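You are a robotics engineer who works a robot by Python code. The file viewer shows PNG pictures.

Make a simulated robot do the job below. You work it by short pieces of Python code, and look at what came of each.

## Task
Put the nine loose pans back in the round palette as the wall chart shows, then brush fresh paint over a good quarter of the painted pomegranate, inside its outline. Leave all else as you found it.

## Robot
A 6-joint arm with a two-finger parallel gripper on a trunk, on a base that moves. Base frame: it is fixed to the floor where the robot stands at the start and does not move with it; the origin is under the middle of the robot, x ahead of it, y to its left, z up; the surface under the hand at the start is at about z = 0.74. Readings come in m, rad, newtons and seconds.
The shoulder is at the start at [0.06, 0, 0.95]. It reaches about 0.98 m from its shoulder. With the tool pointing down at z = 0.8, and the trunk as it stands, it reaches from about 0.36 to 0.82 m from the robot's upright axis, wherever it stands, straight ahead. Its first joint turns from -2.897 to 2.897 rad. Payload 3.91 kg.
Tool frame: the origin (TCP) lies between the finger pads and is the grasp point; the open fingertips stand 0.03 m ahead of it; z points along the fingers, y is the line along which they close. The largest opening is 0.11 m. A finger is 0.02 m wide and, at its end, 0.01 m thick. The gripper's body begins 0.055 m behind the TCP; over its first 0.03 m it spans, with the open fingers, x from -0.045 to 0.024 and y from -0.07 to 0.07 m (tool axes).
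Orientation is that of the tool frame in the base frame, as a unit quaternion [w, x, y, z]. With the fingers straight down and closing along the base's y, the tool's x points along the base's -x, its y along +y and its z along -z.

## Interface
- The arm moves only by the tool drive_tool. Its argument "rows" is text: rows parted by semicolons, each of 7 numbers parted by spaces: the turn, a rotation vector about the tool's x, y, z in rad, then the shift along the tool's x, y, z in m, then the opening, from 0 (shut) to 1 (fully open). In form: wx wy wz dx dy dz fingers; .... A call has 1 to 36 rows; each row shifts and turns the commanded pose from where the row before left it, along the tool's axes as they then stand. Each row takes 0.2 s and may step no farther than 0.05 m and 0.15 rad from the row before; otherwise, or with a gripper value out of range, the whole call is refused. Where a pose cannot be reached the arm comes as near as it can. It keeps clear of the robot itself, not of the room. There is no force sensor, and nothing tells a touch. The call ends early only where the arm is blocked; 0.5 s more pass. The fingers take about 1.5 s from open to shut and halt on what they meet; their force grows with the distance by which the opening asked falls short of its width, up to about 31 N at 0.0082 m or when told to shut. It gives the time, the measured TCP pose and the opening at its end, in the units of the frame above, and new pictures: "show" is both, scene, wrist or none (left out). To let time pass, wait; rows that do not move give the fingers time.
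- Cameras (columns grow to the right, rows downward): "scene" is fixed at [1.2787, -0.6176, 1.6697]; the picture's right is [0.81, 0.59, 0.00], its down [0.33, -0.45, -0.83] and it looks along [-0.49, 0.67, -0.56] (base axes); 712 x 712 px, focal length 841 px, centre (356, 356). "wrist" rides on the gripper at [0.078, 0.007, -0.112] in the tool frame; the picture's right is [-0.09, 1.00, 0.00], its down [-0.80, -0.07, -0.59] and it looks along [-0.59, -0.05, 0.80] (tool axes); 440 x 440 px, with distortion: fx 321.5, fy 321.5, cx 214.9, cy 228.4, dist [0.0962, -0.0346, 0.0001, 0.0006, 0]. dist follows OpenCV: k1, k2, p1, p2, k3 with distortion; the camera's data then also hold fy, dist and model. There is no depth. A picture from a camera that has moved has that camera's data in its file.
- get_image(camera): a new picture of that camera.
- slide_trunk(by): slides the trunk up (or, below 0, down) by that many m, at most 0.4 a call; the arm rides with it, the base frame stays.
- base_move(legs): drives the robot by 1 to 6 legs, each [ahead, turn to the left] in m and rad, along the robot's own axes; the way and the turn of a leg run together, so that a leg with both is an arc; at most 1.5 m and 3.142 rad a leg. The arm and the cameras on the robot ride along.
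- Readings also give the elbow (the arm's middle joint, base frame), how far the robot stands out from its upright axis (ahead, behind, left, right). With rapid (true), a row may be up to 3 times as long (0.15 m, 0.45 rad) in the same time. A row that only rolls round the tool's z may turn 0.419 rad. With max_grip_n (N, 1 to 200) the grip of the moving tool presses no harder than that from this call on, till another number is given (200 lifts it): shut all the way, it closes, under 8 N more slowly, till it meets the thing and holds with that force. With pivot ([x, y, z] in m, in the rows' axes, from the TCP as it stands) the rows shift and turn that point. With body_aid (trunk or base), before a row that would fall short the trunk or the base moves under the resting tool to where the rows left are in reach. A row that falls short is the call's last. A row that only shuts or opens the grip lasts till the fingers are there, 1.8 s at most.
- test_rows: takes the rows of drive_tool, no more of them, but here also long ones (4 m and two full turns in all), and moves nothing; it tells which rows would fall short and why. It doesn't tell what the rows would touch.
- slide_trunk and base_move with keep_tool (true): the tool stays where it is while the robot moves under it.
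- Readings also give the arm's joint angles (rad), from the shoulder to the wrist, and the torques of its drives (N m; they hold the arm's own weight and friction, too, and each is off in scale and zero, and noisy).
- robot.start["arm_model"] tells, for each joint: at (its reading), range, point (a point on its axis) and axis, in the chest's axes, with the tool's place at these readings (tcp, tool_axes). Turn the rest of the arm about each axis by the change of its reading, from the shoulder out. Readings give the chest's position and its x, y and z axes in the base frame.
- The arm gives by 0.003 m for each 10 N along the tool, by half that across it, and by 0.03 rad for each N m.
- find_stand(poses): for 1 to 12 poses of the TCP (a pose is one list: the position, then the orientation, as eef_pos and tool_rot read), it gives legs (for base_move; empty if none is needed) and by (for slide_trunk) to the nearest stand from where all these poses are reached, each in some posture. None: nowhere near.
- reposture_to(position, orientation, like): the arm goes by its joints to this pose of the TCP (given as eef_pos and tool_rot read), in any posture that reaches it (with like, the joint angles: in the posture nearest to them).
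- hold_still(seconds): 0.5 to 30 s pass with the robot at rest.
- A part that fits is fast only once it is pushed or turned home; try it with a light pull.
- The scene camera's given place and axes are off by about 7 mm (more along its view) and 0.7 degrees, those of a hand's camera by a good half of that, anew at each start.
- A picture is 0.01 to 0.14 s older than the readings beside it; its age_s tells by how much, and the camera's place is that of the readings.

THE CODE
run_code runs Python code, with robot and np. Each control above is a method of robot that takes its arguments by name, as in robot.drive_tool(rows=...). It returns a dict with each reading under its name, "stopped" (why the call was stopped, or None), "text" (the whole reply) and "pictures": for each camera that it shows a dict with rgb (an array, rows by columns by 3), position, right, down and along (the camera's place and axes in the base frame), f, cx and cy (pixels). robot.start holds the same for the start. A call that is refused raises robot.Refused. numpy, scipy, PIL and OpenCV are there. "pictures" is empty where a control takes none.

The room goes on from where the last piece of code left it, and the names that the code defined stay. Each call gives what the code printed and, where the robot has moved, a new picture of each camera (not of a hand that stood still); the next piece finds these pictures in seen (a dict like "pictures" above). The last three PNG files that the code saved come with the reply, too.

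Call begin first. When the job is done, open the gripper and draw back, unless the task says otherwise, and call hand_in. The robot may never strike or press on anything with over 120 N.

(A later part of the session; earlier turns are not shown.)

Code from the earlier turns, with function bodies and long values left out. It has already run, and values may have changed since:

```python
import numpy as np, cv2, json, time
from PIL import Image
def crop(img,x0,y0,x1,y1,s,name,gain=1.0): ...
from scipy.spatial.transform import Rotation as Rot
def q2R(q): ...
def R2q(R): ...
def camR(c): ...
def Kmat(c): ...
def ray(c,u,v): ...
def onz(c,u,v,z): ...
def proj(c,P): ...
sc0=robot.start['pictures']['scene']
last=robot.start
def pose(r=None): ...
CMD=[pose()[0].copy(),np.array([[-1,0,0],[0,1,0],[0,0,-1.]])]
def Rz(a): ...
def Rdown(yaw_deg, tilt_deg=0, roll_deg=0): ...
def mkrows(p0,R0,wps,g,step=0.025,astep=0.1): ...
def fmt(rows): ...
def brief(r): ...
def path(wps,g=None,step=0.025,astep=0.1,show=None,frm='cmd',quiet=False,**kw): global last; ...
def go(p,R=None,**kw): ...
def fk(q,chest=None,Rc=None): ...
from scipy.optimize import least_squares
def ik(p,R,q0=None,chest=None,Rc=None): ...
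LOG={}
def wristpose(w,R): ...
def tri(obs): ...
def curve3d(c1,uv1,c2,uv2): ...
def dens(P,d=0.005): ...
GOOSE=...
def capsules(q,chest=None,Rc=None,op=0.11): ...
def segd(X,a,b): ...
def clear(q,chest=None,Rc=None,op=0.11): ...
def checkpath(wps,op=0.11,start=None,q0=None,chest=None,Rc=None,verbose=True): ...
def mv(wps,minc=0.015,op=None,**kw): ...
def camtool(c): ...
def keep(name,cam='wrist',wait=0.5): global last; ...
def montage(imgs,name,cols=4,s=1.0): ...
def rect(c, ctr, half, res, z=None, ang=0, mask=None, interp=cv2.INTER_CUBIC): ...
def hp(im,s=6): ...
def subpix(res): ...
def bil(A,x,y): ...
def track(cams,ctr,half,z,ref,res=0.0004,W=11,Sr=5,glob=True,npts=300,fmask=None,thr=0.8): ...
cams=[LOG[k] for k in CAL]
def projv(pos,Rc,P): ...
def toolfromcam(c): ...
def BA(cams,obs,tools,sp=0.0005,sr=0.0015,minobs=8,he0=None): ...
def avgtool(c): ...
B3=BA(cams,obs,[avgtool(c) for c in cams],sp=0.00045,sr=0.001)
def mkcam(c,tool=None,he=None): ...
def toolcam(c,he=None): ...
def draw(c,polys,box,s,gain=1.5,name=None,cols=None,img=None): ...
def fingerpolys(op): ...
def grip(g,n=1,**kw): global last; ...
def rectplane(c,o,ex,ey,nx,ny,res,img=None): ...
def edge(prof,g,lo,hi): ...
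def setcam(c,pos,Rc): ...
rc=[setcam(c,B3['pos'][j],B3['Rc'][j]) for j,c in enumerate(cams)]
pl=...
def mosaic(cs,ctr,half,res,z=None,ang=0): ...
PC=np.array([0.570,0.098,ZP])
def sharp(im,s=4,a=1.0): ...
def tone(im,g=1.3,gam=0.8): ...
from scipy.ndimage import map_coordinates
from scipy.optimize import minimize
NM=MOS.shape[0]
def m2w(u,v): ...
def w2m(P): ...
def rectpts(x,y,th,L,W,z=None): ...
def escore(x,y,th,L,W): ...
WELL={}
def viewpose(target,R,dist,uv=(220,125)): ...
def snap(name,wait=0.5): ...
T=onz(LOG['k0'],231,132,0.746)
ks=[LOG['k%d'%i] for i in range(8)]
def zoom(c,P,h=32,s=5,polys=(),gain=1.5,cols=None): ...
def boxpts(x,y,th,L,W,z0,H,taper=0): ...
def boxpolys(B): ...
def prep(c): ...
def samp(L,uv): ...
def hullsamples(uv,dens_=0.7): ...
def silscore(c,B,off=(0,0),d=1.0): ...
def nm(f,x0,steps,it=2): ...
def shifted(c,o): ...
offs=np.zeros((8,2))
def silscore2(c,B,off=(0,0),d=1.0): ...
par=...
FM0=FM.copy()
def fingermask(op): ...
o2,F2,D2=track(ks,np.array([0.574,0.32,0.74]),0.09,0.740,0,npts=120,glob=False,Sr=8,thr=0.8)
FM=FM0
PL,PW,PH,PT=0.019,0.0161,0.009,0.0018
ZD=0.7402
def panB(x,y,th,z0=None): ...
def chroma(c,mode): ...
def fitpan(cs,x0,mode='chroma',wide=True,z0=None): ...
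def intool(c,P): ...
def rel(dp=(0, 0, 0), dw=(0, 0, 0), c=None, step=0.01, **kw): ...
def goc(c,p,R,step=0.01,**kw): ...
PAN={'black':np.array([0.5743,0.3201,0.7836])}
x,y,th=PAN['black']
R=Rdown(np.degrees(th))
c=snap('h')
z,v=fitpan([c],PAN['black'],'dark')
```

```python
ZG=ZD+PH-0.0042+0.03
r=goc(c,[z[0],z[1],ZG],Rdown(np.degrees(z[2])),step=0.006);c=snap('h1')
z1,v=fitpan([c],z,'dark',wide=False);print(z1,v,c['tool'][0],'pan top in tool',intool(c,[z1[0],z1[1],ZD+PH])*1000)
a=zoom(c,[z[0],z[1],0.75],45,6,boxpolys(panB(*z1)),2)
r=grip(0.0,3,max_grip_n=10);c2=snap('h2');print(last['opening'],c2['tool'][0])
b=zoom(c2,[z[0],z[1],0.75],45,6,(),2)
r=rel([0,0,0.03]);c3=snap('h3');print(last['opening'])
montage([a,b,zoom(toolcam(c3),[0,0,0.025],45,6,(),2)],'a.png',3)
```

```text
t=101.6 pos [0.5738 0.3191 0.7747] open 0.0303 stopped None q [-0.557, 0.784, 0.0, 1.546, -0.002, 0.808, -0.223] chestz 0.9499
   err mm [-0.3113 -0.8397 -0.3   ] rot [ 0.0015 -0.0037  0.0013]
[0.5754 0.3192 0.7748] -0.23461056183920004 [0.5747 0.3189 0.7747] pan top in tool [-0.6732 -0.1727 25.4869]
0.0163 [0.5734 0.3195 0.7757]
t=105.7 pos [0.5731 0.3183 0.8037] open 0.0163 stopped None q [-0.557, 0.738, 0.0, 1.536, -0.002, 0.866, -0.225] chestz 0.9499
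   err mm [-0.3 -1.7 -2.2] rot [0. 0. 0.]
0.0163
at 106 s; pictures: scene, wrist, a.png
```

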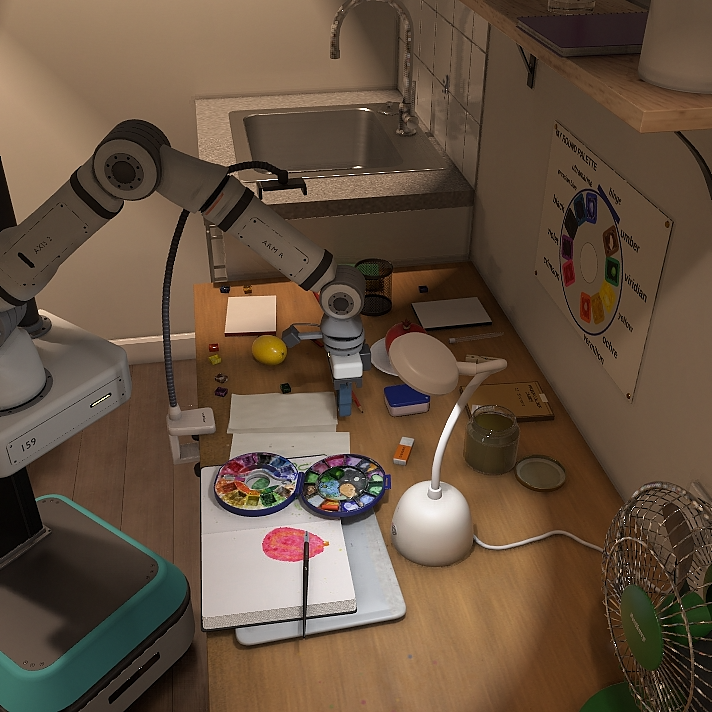

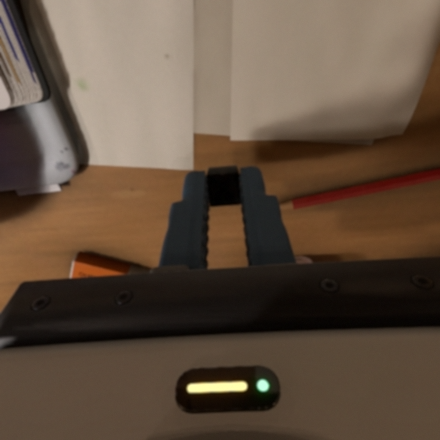

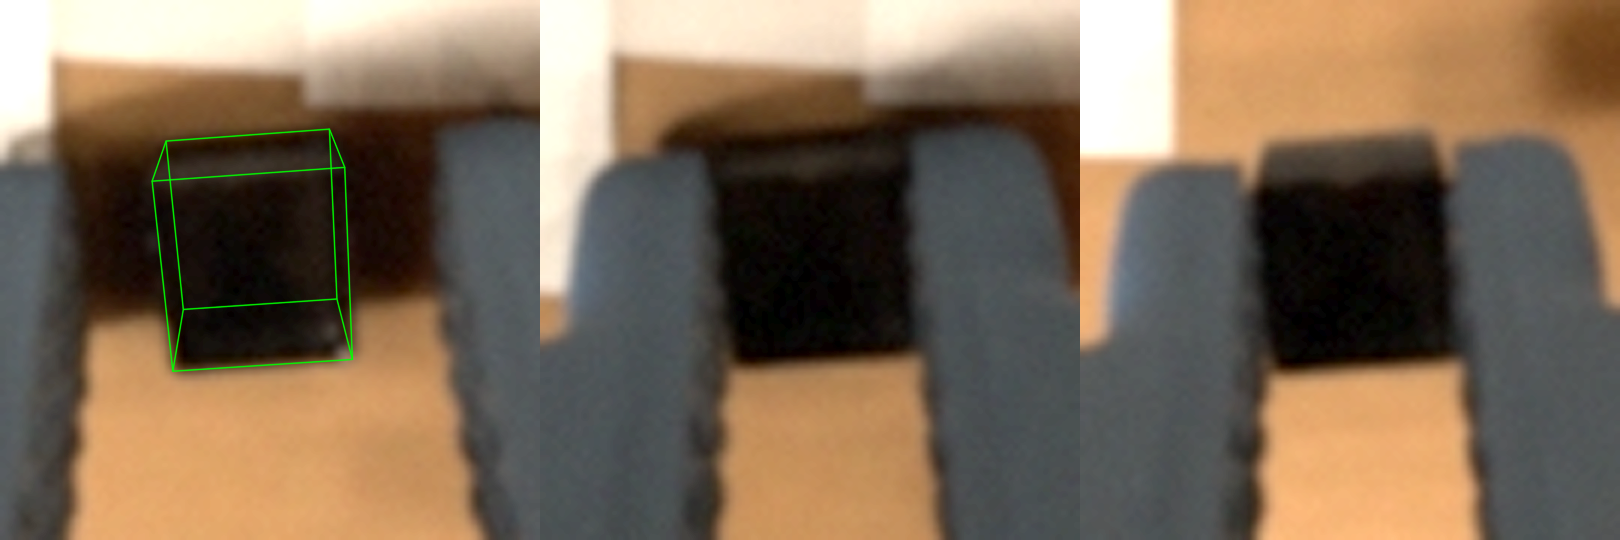

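```python
def planez(xy): xy=np.atleast_2d(xy);return pl[2]+(xy-[0.570,0.098])@pl[:2]
TM=np.zeros((NM,NM),np.uint8)
outline=[(560,32),(700,42),(850,105),(1000,235),(1090,390),(1122,560),(1095,740),(1005,925),(760,1068),(620,1115),(470,1110),(300,1040),(150,900),(75,750),(50,570),(80,400),(160,235),(430,60)]
cv2.fillPoly(TM,[np.array(outline)],1)
groove=[(370,160),(420,175),(470,255),(530,320),(650,372),(735,440),(760,520),(745,680),(755,780),(820,890),(815,960),(770,982),(715,965),(640,850),(560,775),(440,725),(378,650),(388,420),(362,330),(315,260),(318,195)]
cv2.fillPoly(TM,[np.array(groove)],0)
for k,w_ in WELL.items(): cv2.fillPoly(TM,[np.round(w2m(rectpts(w_[0],w_[1],np.radians(w_[2]),0.0205+0.0016,0.0173+0.0016))).astype(np.int32)],0)
GR=0.0004;GN=340;gg=(np.arange(GN)-(GN-1)/2)*GR
GXY=np.stack([PC[0]-gg[:,None]+0*gg[None],PC[1]-gg[None]+0*gg[:,None]],2);GP=np.c_[GXY.reshape(-1,2),planez(GXY.reshape(-1,2))]
TMs=cv2.resize(TM.astype(np.float32),(GN,GN),interpolation=cv2.INTER_AREA)>0.9
def mhp(f,m,s=5):
    m=m.astype(np.float32)[...,None];b=cv2.GaussianBlur(f*m,(0,0),s)/(cv2.GaussianBlur(m,(0,0),s)[...,None]+1e-4);return (f-b)*m
def warpG(c,mask=None):
    uv=proj(c,GP).reshape(GN,GN,2).astype(np.float32)
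    im=cv2.remap(np.log(c['rgb'].astype(np.float32)+15),uv[...,0],uv[...,1],cv2.INTER_CUBIC)
    return im,(None if mask is None else cv2.remap(mask,uv[...,0],uv[...,1],cv2.INTER_NEAREST)>0),uv
acc=0;wt=0
for c in rc:
    im,m,_=warpG(c,FM);w=(m*(0.2/np.linalg.norm(c['position']-PC))**4)[...,None];acc=acc+mhp(im,m&TMs)*w;wt=wt+w
REF=(acc/wt).astype(np.float32)
def locpal(c,held=True,sp=0.004,sr=(0.001,0.001,0.02),verbose=True,extra=None):
    m0=fingermask(c['open'])
    if held:
        cv2.fillConvexPoly(m0,cv2.convexHull(np.round(proj(toolcam(c),np.array([(x,y,z) for x in(-0.014,0.014) for y in(-0.012,0.012) for z in (0.02,0.04)]))).astype(np.int32)),0)
    if extra is not None: m0=m0*extra
    p0,R0=avgtool(c);x=np.zeros(6);tip=np.array([0,0,0.03])
    def cam(x):
        R=Rot.from_rotvec(x[3:]).as_matrix()@R0;return mkcam(c,(p0+x[:3]+R0@tip-R@tip,R))
    # coarse shift
    im,m,_=warpG(cam(x),m0);A=mhp(im,m&cv2.dilate(TMs.astype(np.uint8),np.ones((3,3))).astype(bool));K=14
    r_=cv2.matchTemplate(A,REF[K:-K,K:-K],cv2.TM_CCORR);_,_,_,(ux,uy)=cv2.minMaxLoc(r_);x[0]=(uy-K)*GR;x[1]=(ux-K)*GR
    Wp=1/np.array([sp]*3+list(sr))
    for it in range(12):
        im,m,_=warpG(cam(x),m0);m=m&TMs;Rf=mhp(REF,m);A=mhp(im,m);gain=(A*Rf).sum()/(Rf*Rf).sum();e=(A-gain*Rf)[m].ravel()
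        Jc=[]
        for k in range(6):
            d=np.zeros(6);d[k]=2e-4 if k<3 else 2e-3
            Jc.append(((mhp(warpG(cam(x+d))[0],m)-mhp(warpG(cam(x-d))[0],m))[m].ravel())/(2*d[k]))
        Jc=np.array(Jc).T;s=1.48*np.median(np.abs(e));w=1/(1+(e/(2.5*s))**2)/s**2/40
        Hs=(Jc*w[:,None]).T@Jc+np.diag(Wp**2);dx=-np.linalg.solve(Hs,(Jc*w[:,None]).T@e+Wp**2*x);x=x+dx*1.3
        if np.abs(dx[:3]).max()<1.5e-5 and np.abs(dx[3:]).max()<2e-4: break
    ncc=(A*Rf).sum()/np.sqrt((A*A).sum()*(Rf*Rf).sum());o=cam(x);o['ncc']=ncc;o['dx']=x
    if verbose: print('  loc d mm',np.round(x[:3]*1000,2),'mrad',np.round(x[3:]*1000,1),'ncc %.2f'%ncc,'n',m.sum(),'sd',np.round(np.sqrt(np.diag(np.linalg.inv(Hs)))[:3]*1000,2),'tcp',np.round(o['tool'][0]*1000,2))
    return o
for j in (0,3,9):
    o=locpal(cams[j],held=False);print((o['position']-B3['pos'][j])*1000)
def heldB(x,ztop,y=0,th=0):
    B=boxpts(x,y,th,PL,PW,0,PH,PT);B[:,2]=ztop+PH-B[:,2];return B
def fitheld(c,ztop,mode='chroma'):
    tc=toolcam(c);chroma(tc,mode);L=tc['L'];xs=np.arange(-0.006,0.006,0.0001);out=[]
    for (dx,zz) in ((PL/2-PT/2,ztop+PH),(-PL/2,ztop)):
        ys=np.linspace(-0.0055,0.0055,20);pr=[]
        for x in xs:
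            a=samp(L,proj(tc,np.c_[np.full(20,x+dx+0.0005),ys,np.full(20,zz)]));b=samp(L,proj(tc,np.c_[np.full(20,x+dx-0.0005),ys,np.full(20,zz)]));pr.append(np.linalg.norm(a-b,axis=1).mean())
        pr=np.array(pr);out.append((round(xs[pr.argmax()]*1000,2),round(pr.max(),2)))
    return out
print(fitheld(c3,0.0255,'rgb'),fitheld(c3,0.0255,'dark'),fitheld(c3,0.0255))
w_=WELL['black'];R=Rdown(w_[2])
r=mv([([0.573,0.318,0.85],None),([w_[0],w_[1],0.85],R),([w_[0],w_[1],0.82],R)])
c=locpal(snap('h'));print(fitheld(c,0.0255,'rgb'))
def wellpolys(ks=None): return [rectpts(w[0],w[1],np.radians(w[2]),0.0205,0.0173,planez(w[:2])[0]) for k,w in WELL.items() if ks is None or k in ks]
draw(c,wellpolys(),(60,0,400,270),3.5,1.6,'a.png')
```

```text
loc d mm [-0.28 -0.96 -0.22] mrad [ 0.8  1.9 -0.4] ncc 0.94 n 32127 sd [0.03 0.03 0.03] tcp [586.79 105.5  851.81]
[ 0.1865 -0.1405 -0.1425]
  loc d mm [-0.14 -0.26  0.53] mrad [-0.2  1.   0.9] ncc 0.95 n 34505 sd [0.03 0.03 0.03] tcp [543.19 114.06 846.35]
[ 0.5802  0.15   -0.2607]
  loc d mm [-0.04 -0.1   0.54] mrad [-0.1  1.7  0.5] ncc 0.94 n 34600 sd [0.03 0.02 0.03] tcp [569.4   85.38 851.09]
[ 0.14    0.0848 -0.0726]
[(np.float64(-0.3), np.float32(0.18)), (np.float64(-0.4), np.float32(0.26))] [(np.float64(-0.2), np.float32(0.17)), (np.float64(-0.2), np.float32(0.18))] [(np.float64(-4.7), np.float32(0.38)), (np.float64(0.5), np.float32(0.72))]
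check: clearance (0.0587, 'elbow', 'goose') ik err 0.0000 q_end [-0.28  0.52  0.    1.89 -0.    0.72 -1.79]
t=109.9 pos [0.5465 0.1415 0.8189] open 0.0163 stopped None q [-0.283, 0.527, 0.0, 1.892, 0.0, 0.724, -1.794] chestz 0.95
   err mm [ 0.5859  0.1969 -1.1   ] rot [-0.     -0.      0.0045]
  loc d mm [-2.21  0.65 -4.89] mrad [-1.5  0.6 -1.3] ncc 0.95 n 21007 sd [0.02 0.02 0.04] tcp [547.21 141.47 818.95]
[(np.float64(-5.0), np.float32(0.09)), (np.float64(-0.4), np.float32(0.42))]
at 110 s; pictures: scene, wrist, a.png
```

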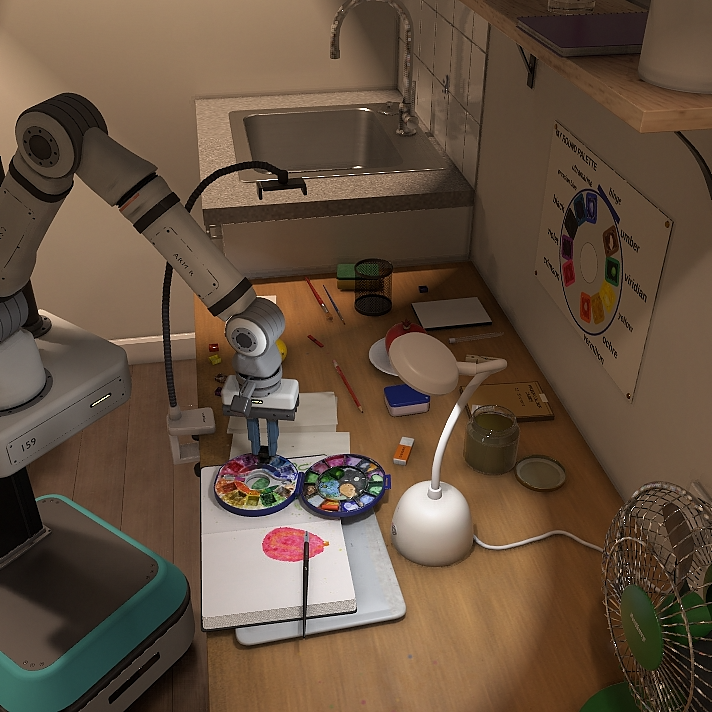

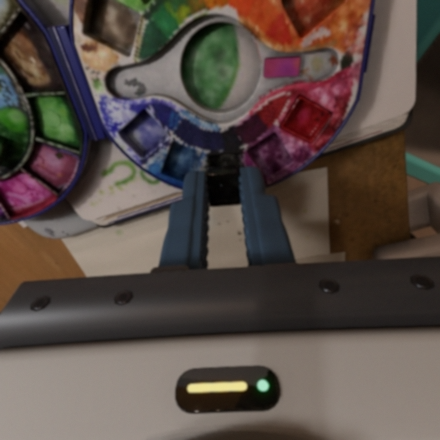

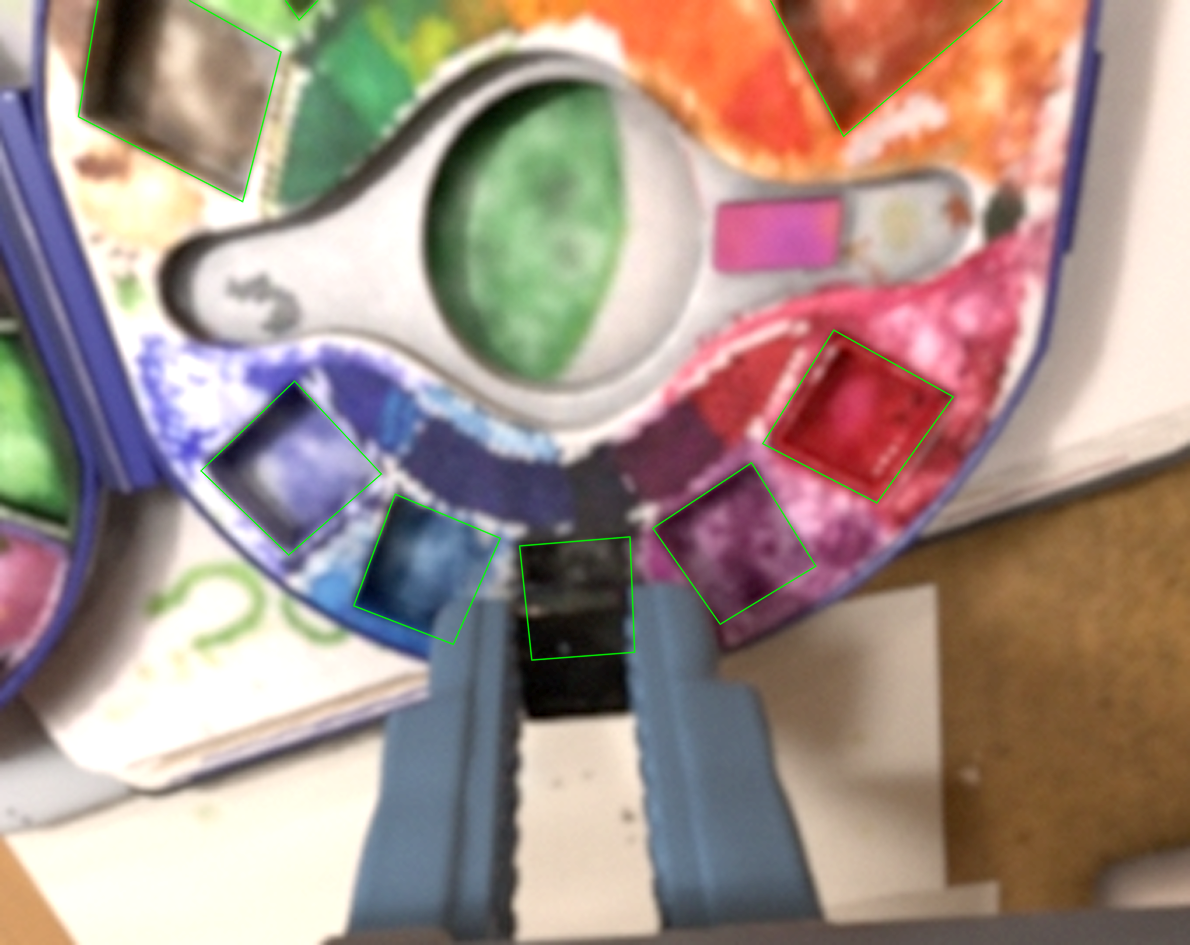

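```python
_avg0=avgtool
def avgtool(c): return c['avg'] if 'avg' in c else _avg0(c)
def snap(name,wait=0.5):
    c=keep(name,wait=wait);c['avg']=_avg0(c);c=mkcam(c);LOG[name]=c;return c
for k,c_ in LOG.items():
    if 'tool' in c_ and 'avg' not in c_: c_['avg']=c_['tool']
def tipof(c,off=(0,0,0.03)): p,R=c['tool'];return p+R@np.array(off)
c=locpal(snap('h'));t0=tipof(c);cum=np.zeros(3)
for d in ([0.0005,0,0],[0.0005,0,0],[-0.0005,0,0],[0,0.0005,0],[0,-0.001,0],[0,0,-0.001],[0,0,-0.002],[0,0,0.001]):
    r=rel(d,c=c,quiet=True);c=locpal(snap('h'),verbose=False);cum+=d
    print(np.array(d)*1000,'cum',cum*1000,'got',np.round((tipof(c)-t0)*1000,2),'reading-loc',np.round(-c['dx'][:3]*1000,2),last['joint angles'])
```

```text
loc d mm [ 0.79 -0.77 -0.74] mrad [-0.4  0.3 -0.8] ncc 0.95 n 21000 sd [0.02 0.02 0.04] tcp [547.22 141.62 818.94]
[0.5 0.  0. ] cum [0.5 0.  0. ] got [ 0.01  0.01 -0.03] reading-loc [-0.8   0.76  0.78] [-0.283, 0.525, 0.0, 1.892, 0.0, 0.724, -1.792]
[0.5 0.  0. ] cum [1. 0. 0.] got [0.95 0.65 0.68] reading-loc [-0.36 -0.42  0.03] [-0.283, 0.527, 0.0, 1.888, 0.0, 0.728, -1.792]
[-0.5  0.   0. ] cum [0.5 0.  0. ] got [0.28 0.06 0.44] reading-loc [-0.68 -0.77  0.59] [-0.283, 0.525, 0.0, 1.89, 0.0, 0.726, -1.792]
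[0.  0.5 0. ] cum [0.5 0.5 0. ] got [0.27 0.07 0.4 ] reading-loc [-0.67 -0.74  0.53] [-0.283, 0.525, 0.0, 1.89, 0.0, 0.726, -1.792]
[ 0. -1.  0.] cum [ 0.5 -0.5  0. ] got [0.27 0.07 0.41] reading-loc [-0.67 -0.74  0.52] [-0.283, 0.525, 0.0, 1.89, 0.0, 0.726, -1.792]
[ 0.  0. -1.] cum [ 0.5 -0.5 -1. ] got [ 0.41  0.11 -0.87] reading-loc [-0.56 -0.61  0.35] [-0.283, 0.529, 0.0, 1.89, 0.0, 0.723, -1.792]
[ 0.  0. -2.] cum [ 0.5 -0.5 -3. ] got [-0.08 -0.47 -2.5 ] reading-loc [ 0.2  -0.27  0.43] [-0.281, 0.531, 0.0, 1.894, 0.0, 0.719, -1.794]
[0. 0. 1.] cum [ 0.5 -0.5 -2. ] got [ 0.12 -0.43 -1.68] reading-loc [-0.56 -0.42  0.32] [-0.281, 0.529, 0.0, 1.892, 0.0, 0.721, -1.794]
at 118 s; pictures: scene, wrist
```

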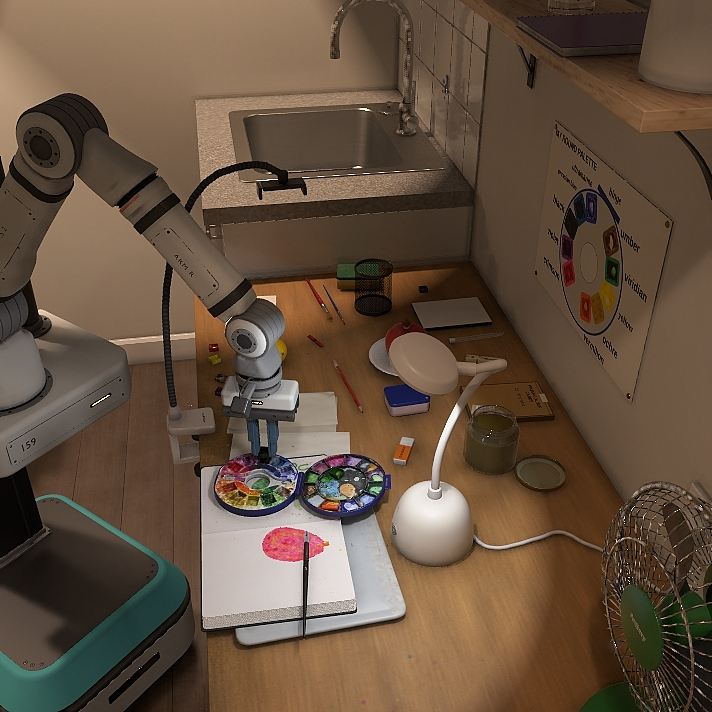

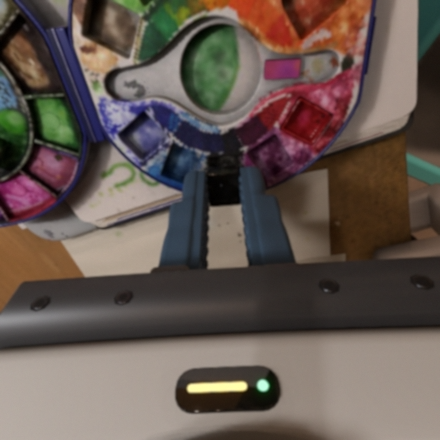

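```python
def servo(c,well,off,zb,tol=0.0005,tries=3,R=None,ztol=0.0007):
    # bring the held point 'off' (tool frame) over the well centre at height zb above the palette top
    w_=WELL[well];R=Rdown(w_[2]) if R is None else R;tgt=np.array([w_[0],w_[1],planez(w_[:2])[0]+zb]);off=np.array(off)
    for i in range(tries):
        r=goc(c,tgt-R@off,R,step=0.004,quiet=True);assert not r['stopped']
        c=locpal(snap('h'),verbose=False);e=tipof(c,off)-tgt
        print('  zb %.1f err mm'%(zb*1000),np.round(e*1000,2),'rot',np.round(Rot.from_matrix(c['tool'][1]@R.T).as_rotvec()*1000,1),'ncc %.2f'%c['ncc'],'d',np.round(c['dx'][:3]*1000,1),'tq',last['joint torques'][1],last['joint torques'][3])
        assert c['ncc']>0.8
        if np.abs(e[:2]).max()<tol and abs(e[2])<ztol: break
    return c,e
off=(-0.0003,0,0.0345)
c,e=servo(c,'black',off,0.002,tries=4)
a=zoom(c,tipof(c),45,6,wellpolys(['black']),2.2)
c,e=servo(c,'black',off,-0.003,tries=1)
b=zoom(c,tipof(c),45,6,wellpolys(['black']),2.2)
print(fitheld(c,0.0255,'rgb'))
montage([a,b],'a.png',2)
```

```text
zb 2.0 err mm [ 0.38 -0.14 -0.52] rot [-0.5  0.6  0.6] ncc 0.95 d [ 0.2 -0.2 -1.1] tq -24.66 -5.86
  zb -3.0 err mm [-0.78 -0.25  0.5 ] rot [-0.2  1.2  5.7] ncc 0.95 d [ 0.  -0.4 -1.1] tq -25.2 -5.82
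[(np.float64(1.3), np.float32(0.08)), (np.float64(-2.0), np.float32(0.35))]
at 121 s; pictures: scene, wrist, a.png
```

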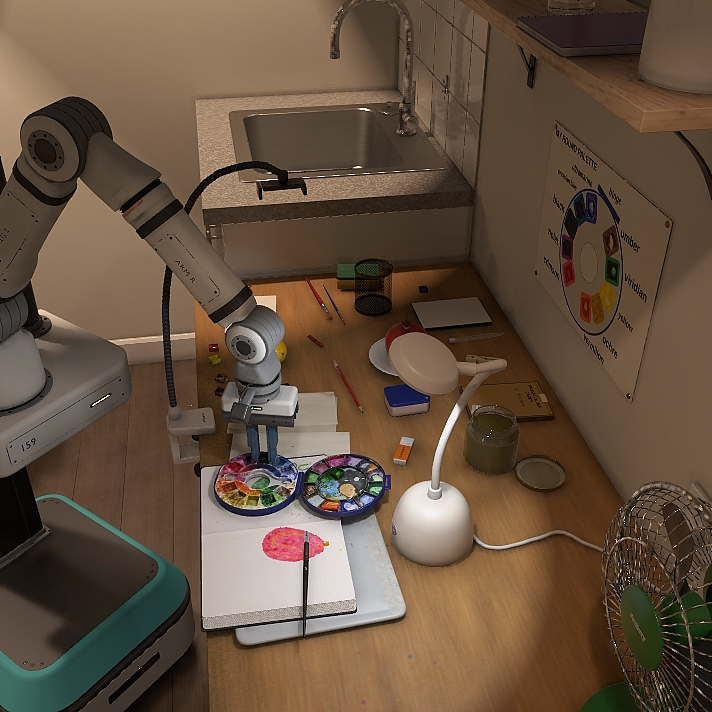

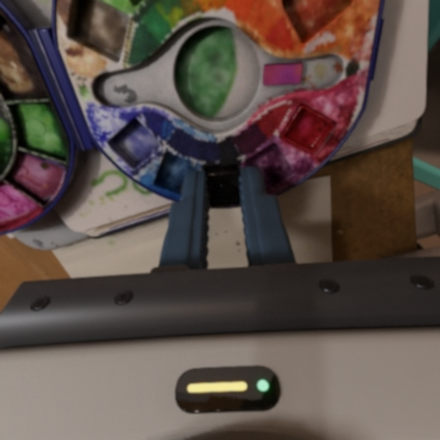

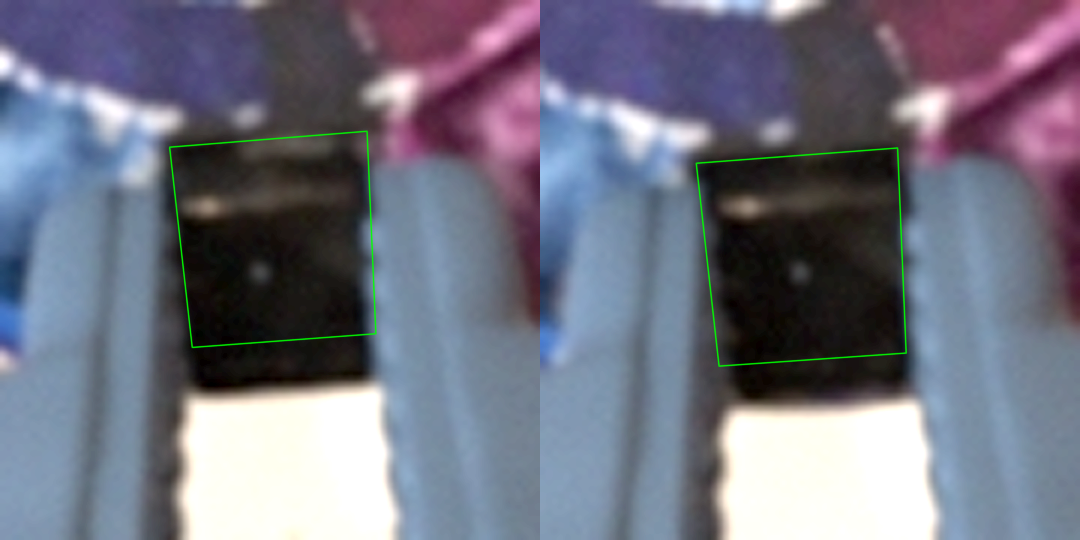

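```python
c,e=servo(c,'black',off,-0.0036,tries=1)
r=grip(0.0205/0.11,3);c1=locpal(snap('h'))
r=rel([0,0,0.012],c=c1,quiet=True);r=grip(0.04/0.11,1);c=locpal(snap('h'),held=False)
def wellB(k,dz): w_=WELL[k];return boxpts(w_[0],w_[1],np.radians(w_[2]),PL,PW,planez(w_[:2])[0]+dz-PH,PH,PT)
montage([zoom(c1,tipof(c1),45,6,wellpolys(['black']),2.5),zoom(c,wellB('black',0)[4:].mean(0),45,6,(),2.5),zoom(c,wellB('black',0)[4:].mean(0),45,6,wellpolys(['black']),2.5)],'a.png',3)
```

```text
zb -3.6 err mm [ 0.09  0.21 -0.14] rot [-0.1  0.4  7.1] ncc 0.95 d [ 0.  -0.7 -0.2] tq -25.18 -5.2
  loc d mm [ 0.03 -0.38 -0.63] mrad [0.  0.2 6.7] ncc 0.95 n 20086 sd [0.01 0.01 0.04] tcp [546.31 141.29 803.66]
  loc d mm [-0.5  -1.05 -1.54] mrad [-0.2  0.2  7.2] ncc 0.95 n 22925 sd [0.01 0.01 0.03] tcp [546.67 141.3  815.8 ]
at 125 s; pictures: scene, wrist, a.png
```

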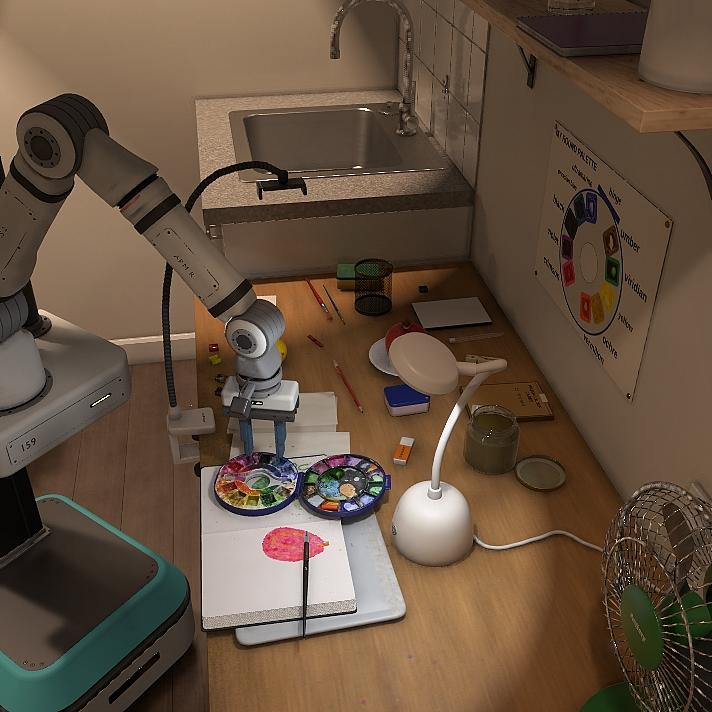

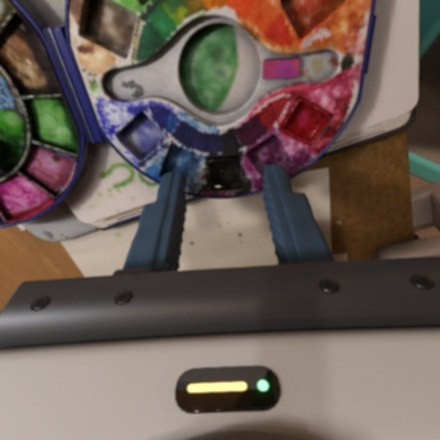

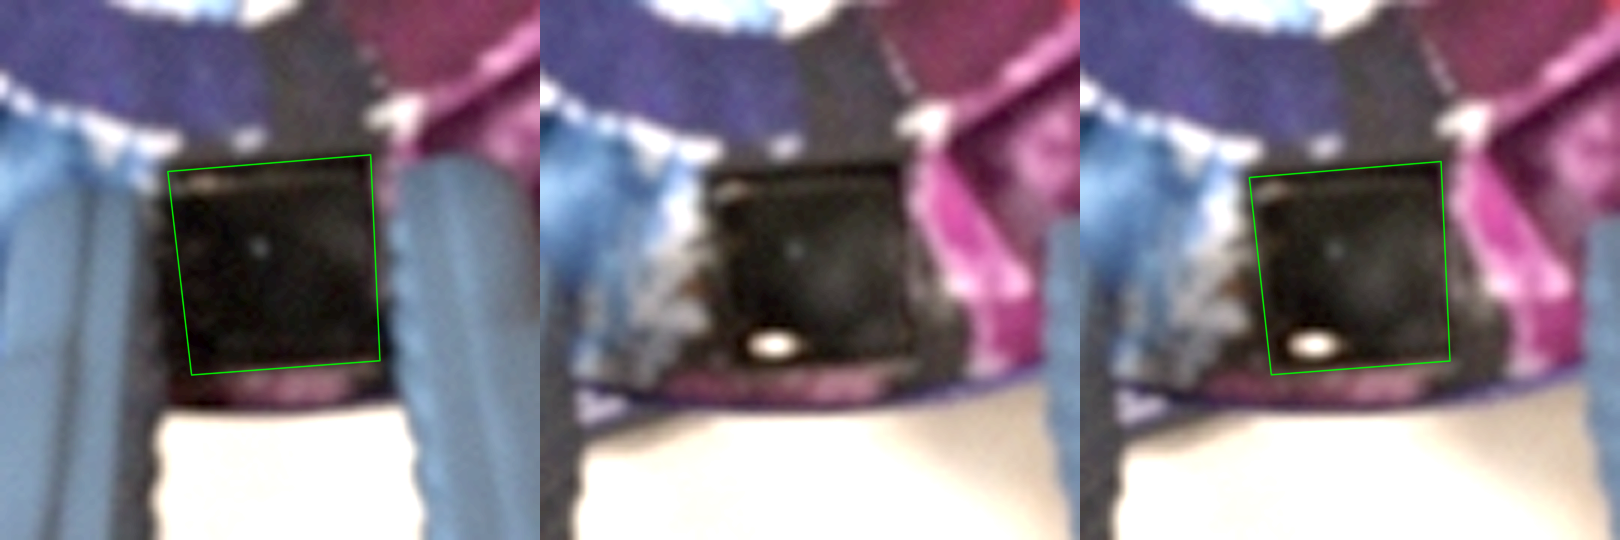

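```python
r=rel([0,0,0.04],c=c,step=0.02,quiet=True);r=grip(1.0)
def look(name,w,yaw,tilt,via=()):
    R=Rdown(yaw,tilt);r=mv(list(via)+[(wristpose(w,R),R)],minc=0.04,astep=0.12);return snap(name)
a=look('g4',[0.64,0.18,1.12],160,15)
b=look('g5',[0.64,0.18,1.20],160,35)
d=look('g6',[0.64,0.20,1.36],160,45)
LOG['sc3']=keep('sc3','scene',0)
montage([tone(x['rgb'][:280]) for x in (a,b,d)],'a.png',2,1.8)
```

```text
check: clearance (0.069, 'cam', 'lamphead') ik err 0.0000 q_end [-0.3   0.61  0.    1.43  0.16  1.31 -2.55]
t=129.1 pos [0.5892 0.1983 0.9215] open 0.11 stopped None q [-0.3, 0.609, 0.0, 1.438, 0.164, 1.304, -2.56] chestz 0.9499
   err mm [-0.9419  0.1531 -0.4852] rot [ 0.0028 -0.0058  0.0079]
check: clearance (0.0703, 'cam', 'lamphead') ik err 0.0000 q_end [-0.3   0.55  0.    1.31  0.36  1.77 -2.51]
t=131.3 pos [0.5312 0.2197 1.0328] open 0.11 stopped None q [-0.3, 0.555, 0.0, 1.304, 0.358, 1.78, -2.508] chestz 0.9499
   err mm [ 1.692  -0.5158  0.7262] rot [-0.0035  0.0024  0.0025]
check: clearance (0.0847, 'f2', 'holder') ik err 0.0590 q_end [-0.34  0.43  0.    1.14  0.58  2.01 -2.27]
Traceback (most recent call last):
  File "code30", line 7, in <module>
    d=look('g6',[0.64,0.20,1.36],160,45)
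  File "code30", line 4, in look
    R=Rdown(yaw,tilt);r=mv(list(via)+[(wristpose(w,R),R)],minc=0.04,astep=0.12);return snap(name)
                        ~~^^^^^^^^^^^^^^^^^^^^^^^^^^^^^^^^^^^^^^^^^^^^^^^^^^^^^
  File "code9", line 46, in mv
    assert d>minc and e<1e-3,('refused by own check',d,e)
           ^^^^^^^^^^^^^^^^^
AssertionError: ('refused by own check', 0.0847, np.float64(0.05898055169012755))
at 132 s; pictures: scene, wrist
```

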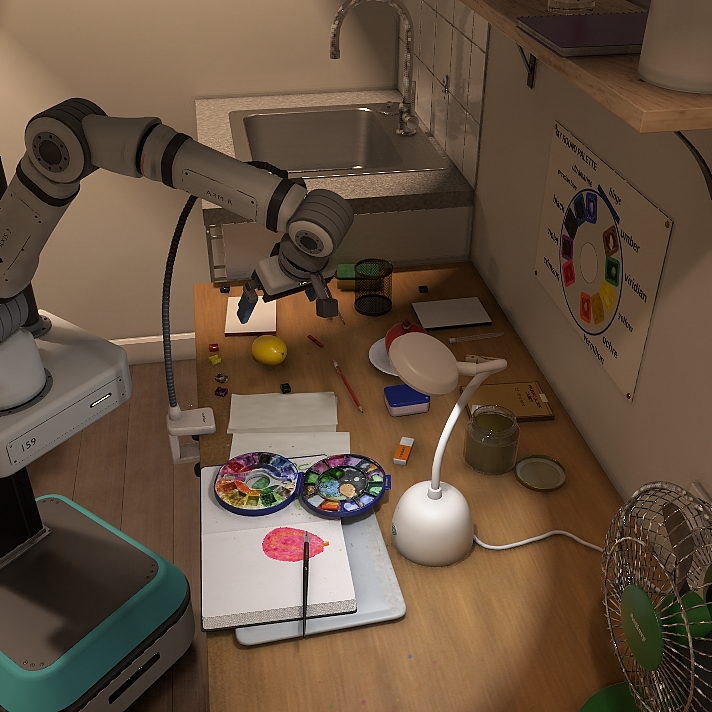

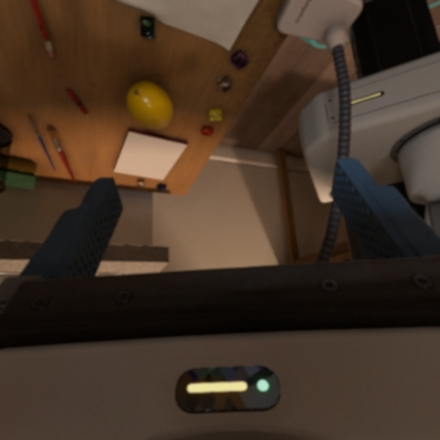

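```python
def trunk(by,**kw):
    global last
    last=robot.slide_trunk(by=by,**kw);CMD[0],CMD[1]=pose();brief(last);return last
for dz in np.linspace(0,0.22,6): print(clear(last['joint angles'],np.array(last['chest position'])+[0,0,dz]))
trunk(0.22);d=snap('g6')
e_=look('g7',[0.62,0.0,1.36],160,42)
LOG['sc3']=keep('sc3','scene',0)
montage([tone(x['rgb'][:280]) for x in (LOG['g4'],LOG['g5'],d,e_)],'a.png',2,2)
```

```text
(0.0905, 'cam', 'lamphead')
(0.0965, 'cam', 'lamphead')
(0.1124, 'cam', 'lamphead')
(0.1297, 'f2', 'holder')
(0.1438, 'f2', 'holder')
(0.1667, 'f2', 'holder')
t=135.0 pos [0.5311 0.2194 1.2516] open 0.11 stopped None q [-0.3, 0.557, 0.0, 1.3, 0.358, 1.784, -2.506] chestz 1.1657
check: clearance (0.1701, 'f2', 'holder') ik err 0.0000 q_end [ 0.    0.48  0.    1.59  0.23  1.77 -2.83]
t=137.6 pos [0.4895 0.0455 1.2083] open 0.11 stopped None q [0.002, 0.473, 0.0, 1.602, 0.239, 1.761, -2.831] chestz 1.1658
   err mm [-1.6007 -1.4155  0.6447] rot [ 0.0032 -0.0039 -0.0058]
at 138 s; pictures: scene, wrist, a.png
```

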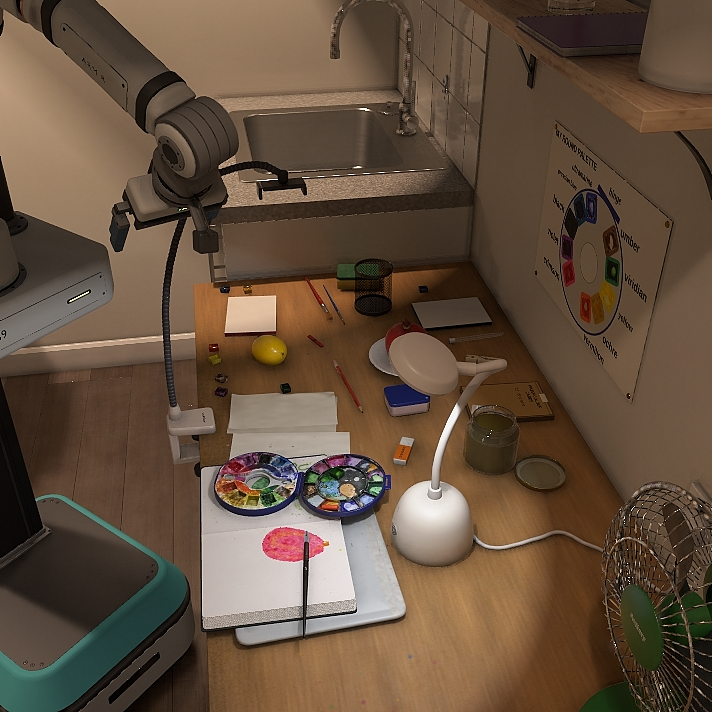

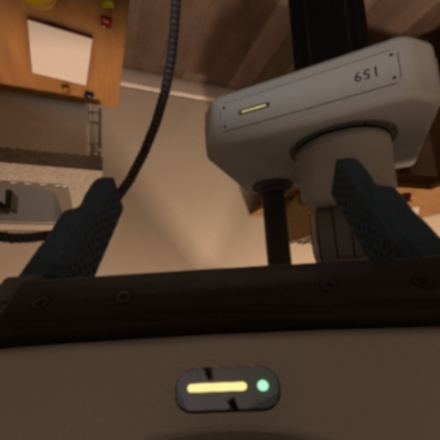

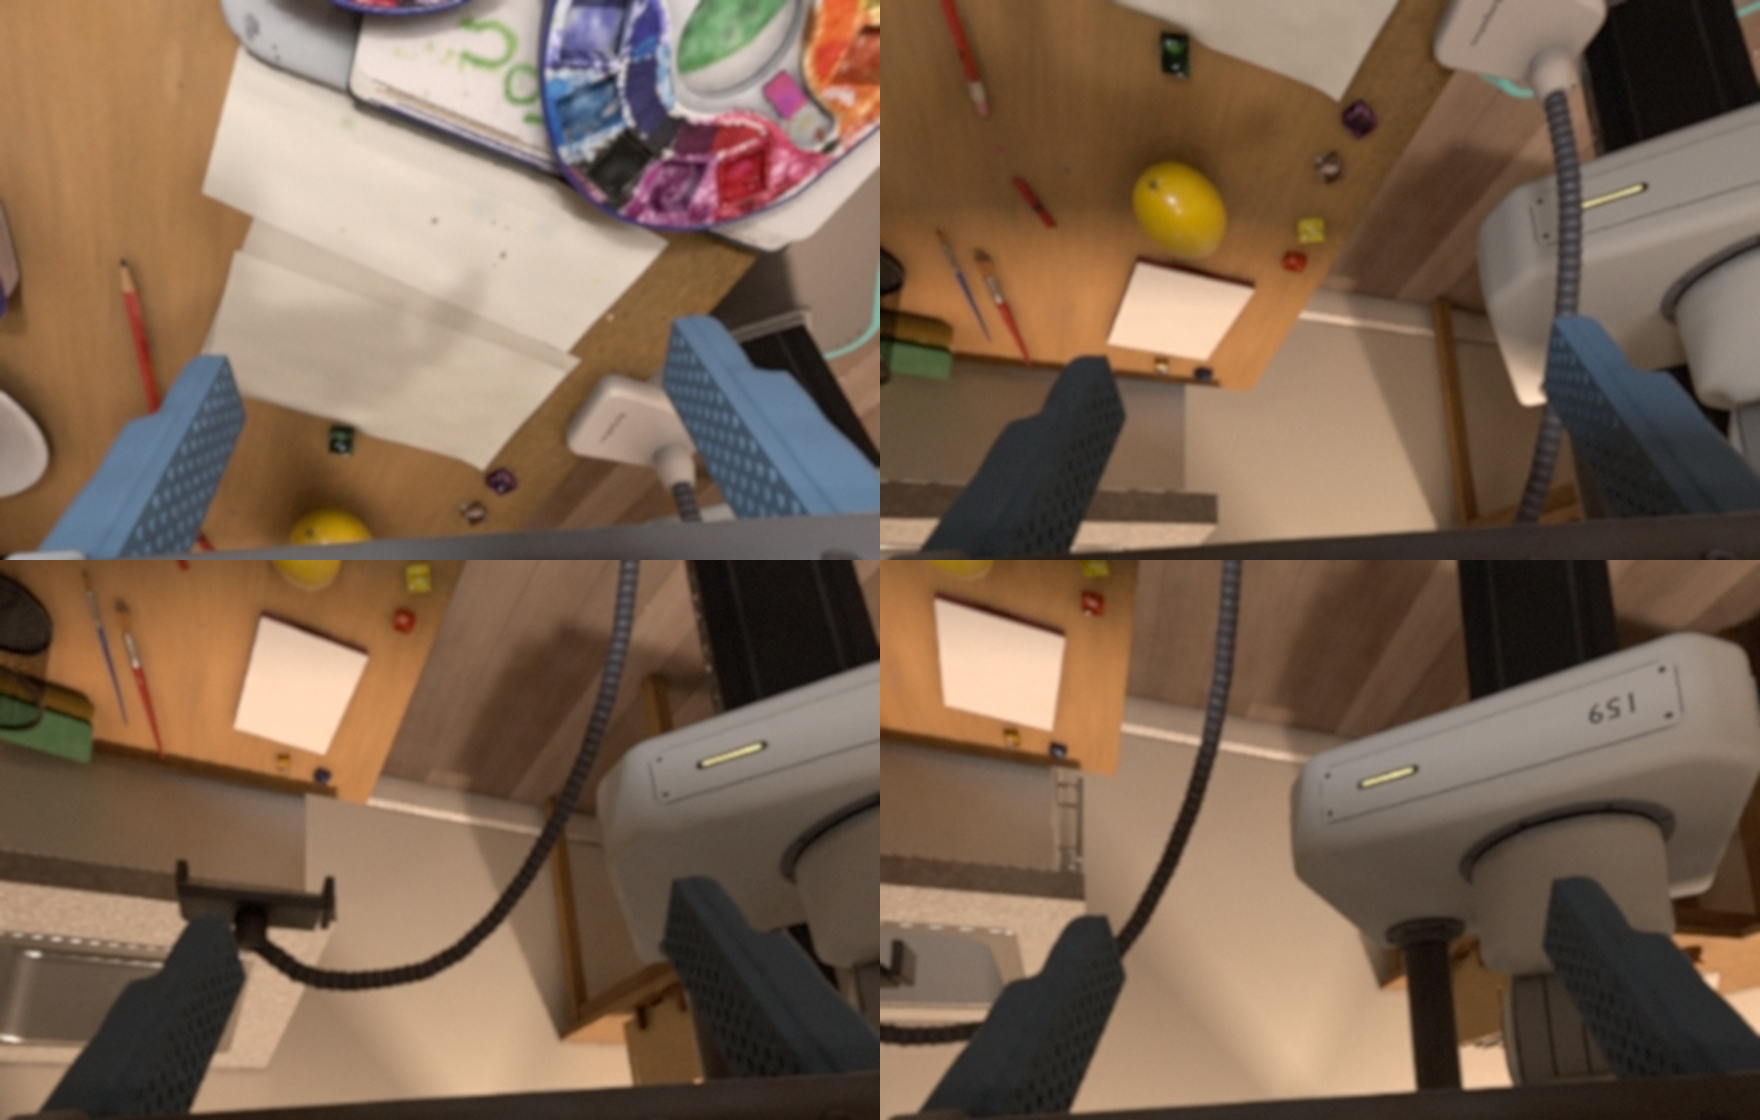

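```python
g1,g2,g3=[mkcam(LOG[k]) for k in('g1','g2','g3')];g4,g5,g6,g7=[LOG[k] for k in('g4','g5','g6','g7')]
pv={'viridian':[(g4,170.5,220),(g5,147.5,27.5)],'violet':[(g4,250.5,240.5),(g5,239.5,59.5)],'umber':[(g4,236,256),(g5,223.5,83)],
'yellow':[(g5,215.5,115.5),(g6,209,9.5)],'vermilion':[(g5,207.5,130.5),(g6,201.5,30.5),(g7,106,21.5),(g1,281,8.5)],'ochre':[(g5,140.5,183),(g6,141.5,100.5),(g7,65.5,88.5),(g1,256.5,68.5)],'blue1':[(g5,161.5,186.5),(g6,161,107.5),(g7,89,95),(g1,279,66)],'blue2':[(g1,97,89),(g3,288,33.5)]}
PP={}
for k,o in pv.items():
    PP[k]=np.mean([onz(c,u-.25,v-.25,0.7447) for c,u,v in o if c is not g1 and c is not g3] or [tri(o)[0]],0);print(k,tri(o)[0],PP[k])
sv={'blue1':(224.6,289.2),'ochre':(246.7,289),'vermilion':(213.6,347),'yellow':(214.6,359.6),'umber':(221,378),'violet':(221,391.5),'viridian':(285.3,387.8)}
X=[PP[k] for k in sv]+[np.array([0.5743,0.3201,0.7447])];U=list(sv.values())+[(344.6,423)]
# palette via dense match
def sccam(x):
    d=dict(sc0);Rc=Rot.from_rotvec(x[3:]).as_matrix()@camR(sc0);d['position']=sc0['position']+x[:3];d['right'],d['down'],d['along']=Rc.T;return d
im,_,_=warpG(sc0);A=mhp(im,np.ones_like(TMs));K=60;r_=cv2.matchTemplate(A,REF[K:-K,K:-K],cv2.TM_CCORR);_,_,_,(ux,uy)=cv2.minMaxLoc(r_)
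Pq=PC-np.array([(uy-K)*GR,(ux-K)*GR,0]);X.append(PC);U.append(proj(sc0,Pq)[0]);print(Pq-PC)
Ph=tri([(g2,174,180),(g3,296,201),(g6,125,185)]);print('holder',Ph);X.append(Ph[0]);U.append((283,175.5))
X=np.array(X);U=np.array(U)
s=least_squares(lambda x:np.r_[(proj(sccam(x),X)-U).ravel()/0.8,x/np.array([0.008]*3+[0.012]*3)],np.zeros(6));SC=sccam(s.x);print(s.x,np.round(proj(SC,X)-U,1).tolist())
PP['blue2']=onz(SC,423,289,0.7447);print(PP['blue2'])
# gooseneck spline
from scipy.interpolate import CubicSpline
cur=[(SC,[(174,408),(168,360),(166,320),(169,270),(177,235),(190,205),(207,180),(230,168),(255,164),(275,169)]),
(g3,[(393,0),(392,70),(387,130),(378,180),(340,212),(315,211),(298,203)]),
(g2,[(347,0),(330,60),(310,110),(285,150),(255,176),(210,188),(180,182)]),
(g1,[(339,0),(335,80),(326,160),(305,225),(280,264)]),
(g5,[(338,48),(345,100),(343,150),(333,215),(325,258)]),
(g6,[(315,0),(309,50),(292,110),(265,160),(235,193),(200,208),(160,209),(135,198)]),
(g7,[(175,0),(173,50),(163,110),(145,160),(123,193),(15,237)])]
G0=np.array(GOOSE)[[0,2,3,5,7,9,10]];G0=np.array([G0[0],(0.33,0.14,0.86),G0[2],G0[3],G0[4],(0.375,0.355,1.158),G0[6]])
def gcurve(x): return CubicSpline(np.arange(7),x.reshape(7,3))(np.linspace(0,6,600))
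def gres(x):
    C=gcurve(x);o=[]
    for c,uv in cur:
        pp=proj(c,C);uv=np.array(uv,float);d=np.linalg.norm(uv[:,None]-pp[None],axis=2);i=np.clip(d.argmin(1),1,598);tt=pp[i+1]-pp[i-1];tt/=np.linalg.norm(tt,axis=1,keepdims=True);e=uv-pp[i];o+=list(e[:,0]*tt[:,1]-e[:,1]*tt[:,0])
    return np.r_[o,(x-G0.ravel())/0.03,(C[-1]-Ph[0])/0.002,(C[0]-tri([(SC,174,408),(g5,338,46),(g4,340,240)])[0])/0.002]
s=least_squares(gres,G0.ravel());GC=gcurve(s.x);print(np.round(gres(s.x)[:48],1));
tv=np.array([0.7216,-0.692,0]);nv=np.array([0.692,0.7216,0])
def uvz(P): P=np.array(P);return np.stack([P@tv,P@nv,P[...,2]],-1)
print(np.c_[GC[::40],uvz(GC[::40])])
print('holder ends',tri([(g6,91,155),(g2,150,160),(SC,305,192)]),tri([(g6,165,162),(g2,198,160),(SC,259,194)]))
print('side table leg foot',onz(g6,325,60,0),onz(g5,281,148,0),'corner',tri([(g6,282,237),(g7,250,212)]))
for k in PP: print(k,uvz(PP[k]))
print('wall base',uvz(onz(g7,125,84,0)),uvz(onz(g7,215,101,0)),uvz(onz(SC,150,364,0)),'counter corner',tri([(SC,203,209),(g6,134,253),(g7,102,169)]))
```

```text
viridian [0.4219 0.341  0.7458] [0.4215 0.3417 0.7447]
violet [0.3351 0.2615 0.7474] [0.3325 0.2625 0.7447]
umber [0.3096 0.2941 0.7492] [0.3047 0.2962 0.7447]
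yellow [0.2469 0.3338 0.7453] [0.247  0.3342 0.7447]
vermilion [0.2168 0.363  0.7451] [0.2174 0.3633 0.7447]
ochre [0.1152 0.5775 0.7478] [0.1126 0.5809 0.7447]
blue1 [0.0733 0.549  0.7477] [0.0714 0.5515 0.7447]
blue2 [0.4301 0.8195 0.7434] [0.4301 0.8195 0.7434]
[ 0.0056 -0.014   0.    ]
holder (array([0.4102, 0.3772, 1.1475]), [array([ 1.3, -1.3]), array([-1.1,  0.5]), array([-0.4,  0.5])])
[-0.0077  0.0009 -0.0023  0.0061  0.0017 -0.0079] [[-0.0, 0.1], [0.5, 0.3], [-0.1, 0.4], [-0.5, -0.8], [1.4, -0.2], [-0.2, -0.1], [-0.2, -0.3], [-0.5, 0.2], [0.1, 0.3], [-0.3, 0.1]]
[0.4307 0.8135 0.7447]
[ 0.1 -0.6 -0.6 -1.1 -1.5 -2.2 -0.2 -0.1  0.1 -0.2 -0.7  0.9  0.2  1.3
  0.1 -0.4 -0.8 -2.2 -2.5 -2.2 -1.5 -0.4  0.8  0.5  0.6  0.9  1.3 -1.
 -0.2 -0.4  0.2 -0.1 -1.9  0.2  0.4  1.9  2.6  2.4  1.3  0.   0.6  0.1
 -1.3  1.4  2.4  2.5  0.6 -1. ]
[[0.3311 0.1493 0.7789 0.1356 0.3369 0.7789]
 [0.3324 0.1472 0.8051 0.138  0.3363 0.8051]
 [0.3284 0.1514 0.8495 0.1322 0.3366 0.8495]
 [0.3213 0.1618 0.9047 0.1198 0.3391 0.9047]
 [0.3128 0.1783 0.9634 0.1024 0.3451 0.9634]
 [0.3052 0.2007 1.0184 0.0814 0.356  1.0184]
 [0.3002 0.228  1.0637 0.0588 0.3722 1.0637]
 [0.2992 0.2561 1.0988 0.0387 0.3918 1.0988]
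 [0.3034 0.2803 1.1244 0.025  0.4122 1.1244]
 [0.3129 0.2996 1.1419 0.0185 0.4327 1.1419]
 [0.3267 0.3168 1.1535 0.0165 0.4547 1.1535]
 [0.3434 0.3342 1.1609 0.0166 0.4788 1.1609]
 [0.3617 0.3506 1.1642 0.0184 0.5032 1.1642]
 [0.3799 0.3644 1.1631 0.022  0.5258 1.1631]
 [0.3966 0.3739 1.1574 0.0275 0.5442 1.1574]]
holder ends (array([0.4367, 0.399 , 1.119 ]), [array([0., 0.]), array([-1. , -0.5]), array([-0.8, -0.6])]) (array([0.388 , 0.3415, 1.1199]), [array([-0.3,  1.5]), array([0.1, 0.4]), array([0.1, 1.2])])
side table leg foot [-0.8107  0.1389  0.    ] [-1.1451  0.46    0.    ] corner (array([-1.0224,  0.4956,  0.8224]), [array([-0.2, -0.4]), array([0.1, 0.3])])
viridian [0.0677 0.5382 0.7447]
violet [0.0583 0.4195 0.7447]
umber [0.0149 0.4246 0.7447]
yellow [-0.053   0.4121  0.7447]
vermilion [-0.0945  0.4126  0.7447]
ochre [-0.3207  0.4971  0.7447]
blue1 [-0.3301  0.4474  0.7447]
blue2 [-0.2521  0.8851  0.7447]
wall base [-1.3346  0.2794  0.    ] [-1.351  -0.2905  0.    ] [-1.1881  0.1708  0.    ] counter corner (array([0.4979, 0.1751, 1.2066]), [array([ 32.7, -15.4]), array([ 186.9, -113.7]), array([-88.7,  75.2])])
at 138 s; pictures: none, as the robot has not moved
```

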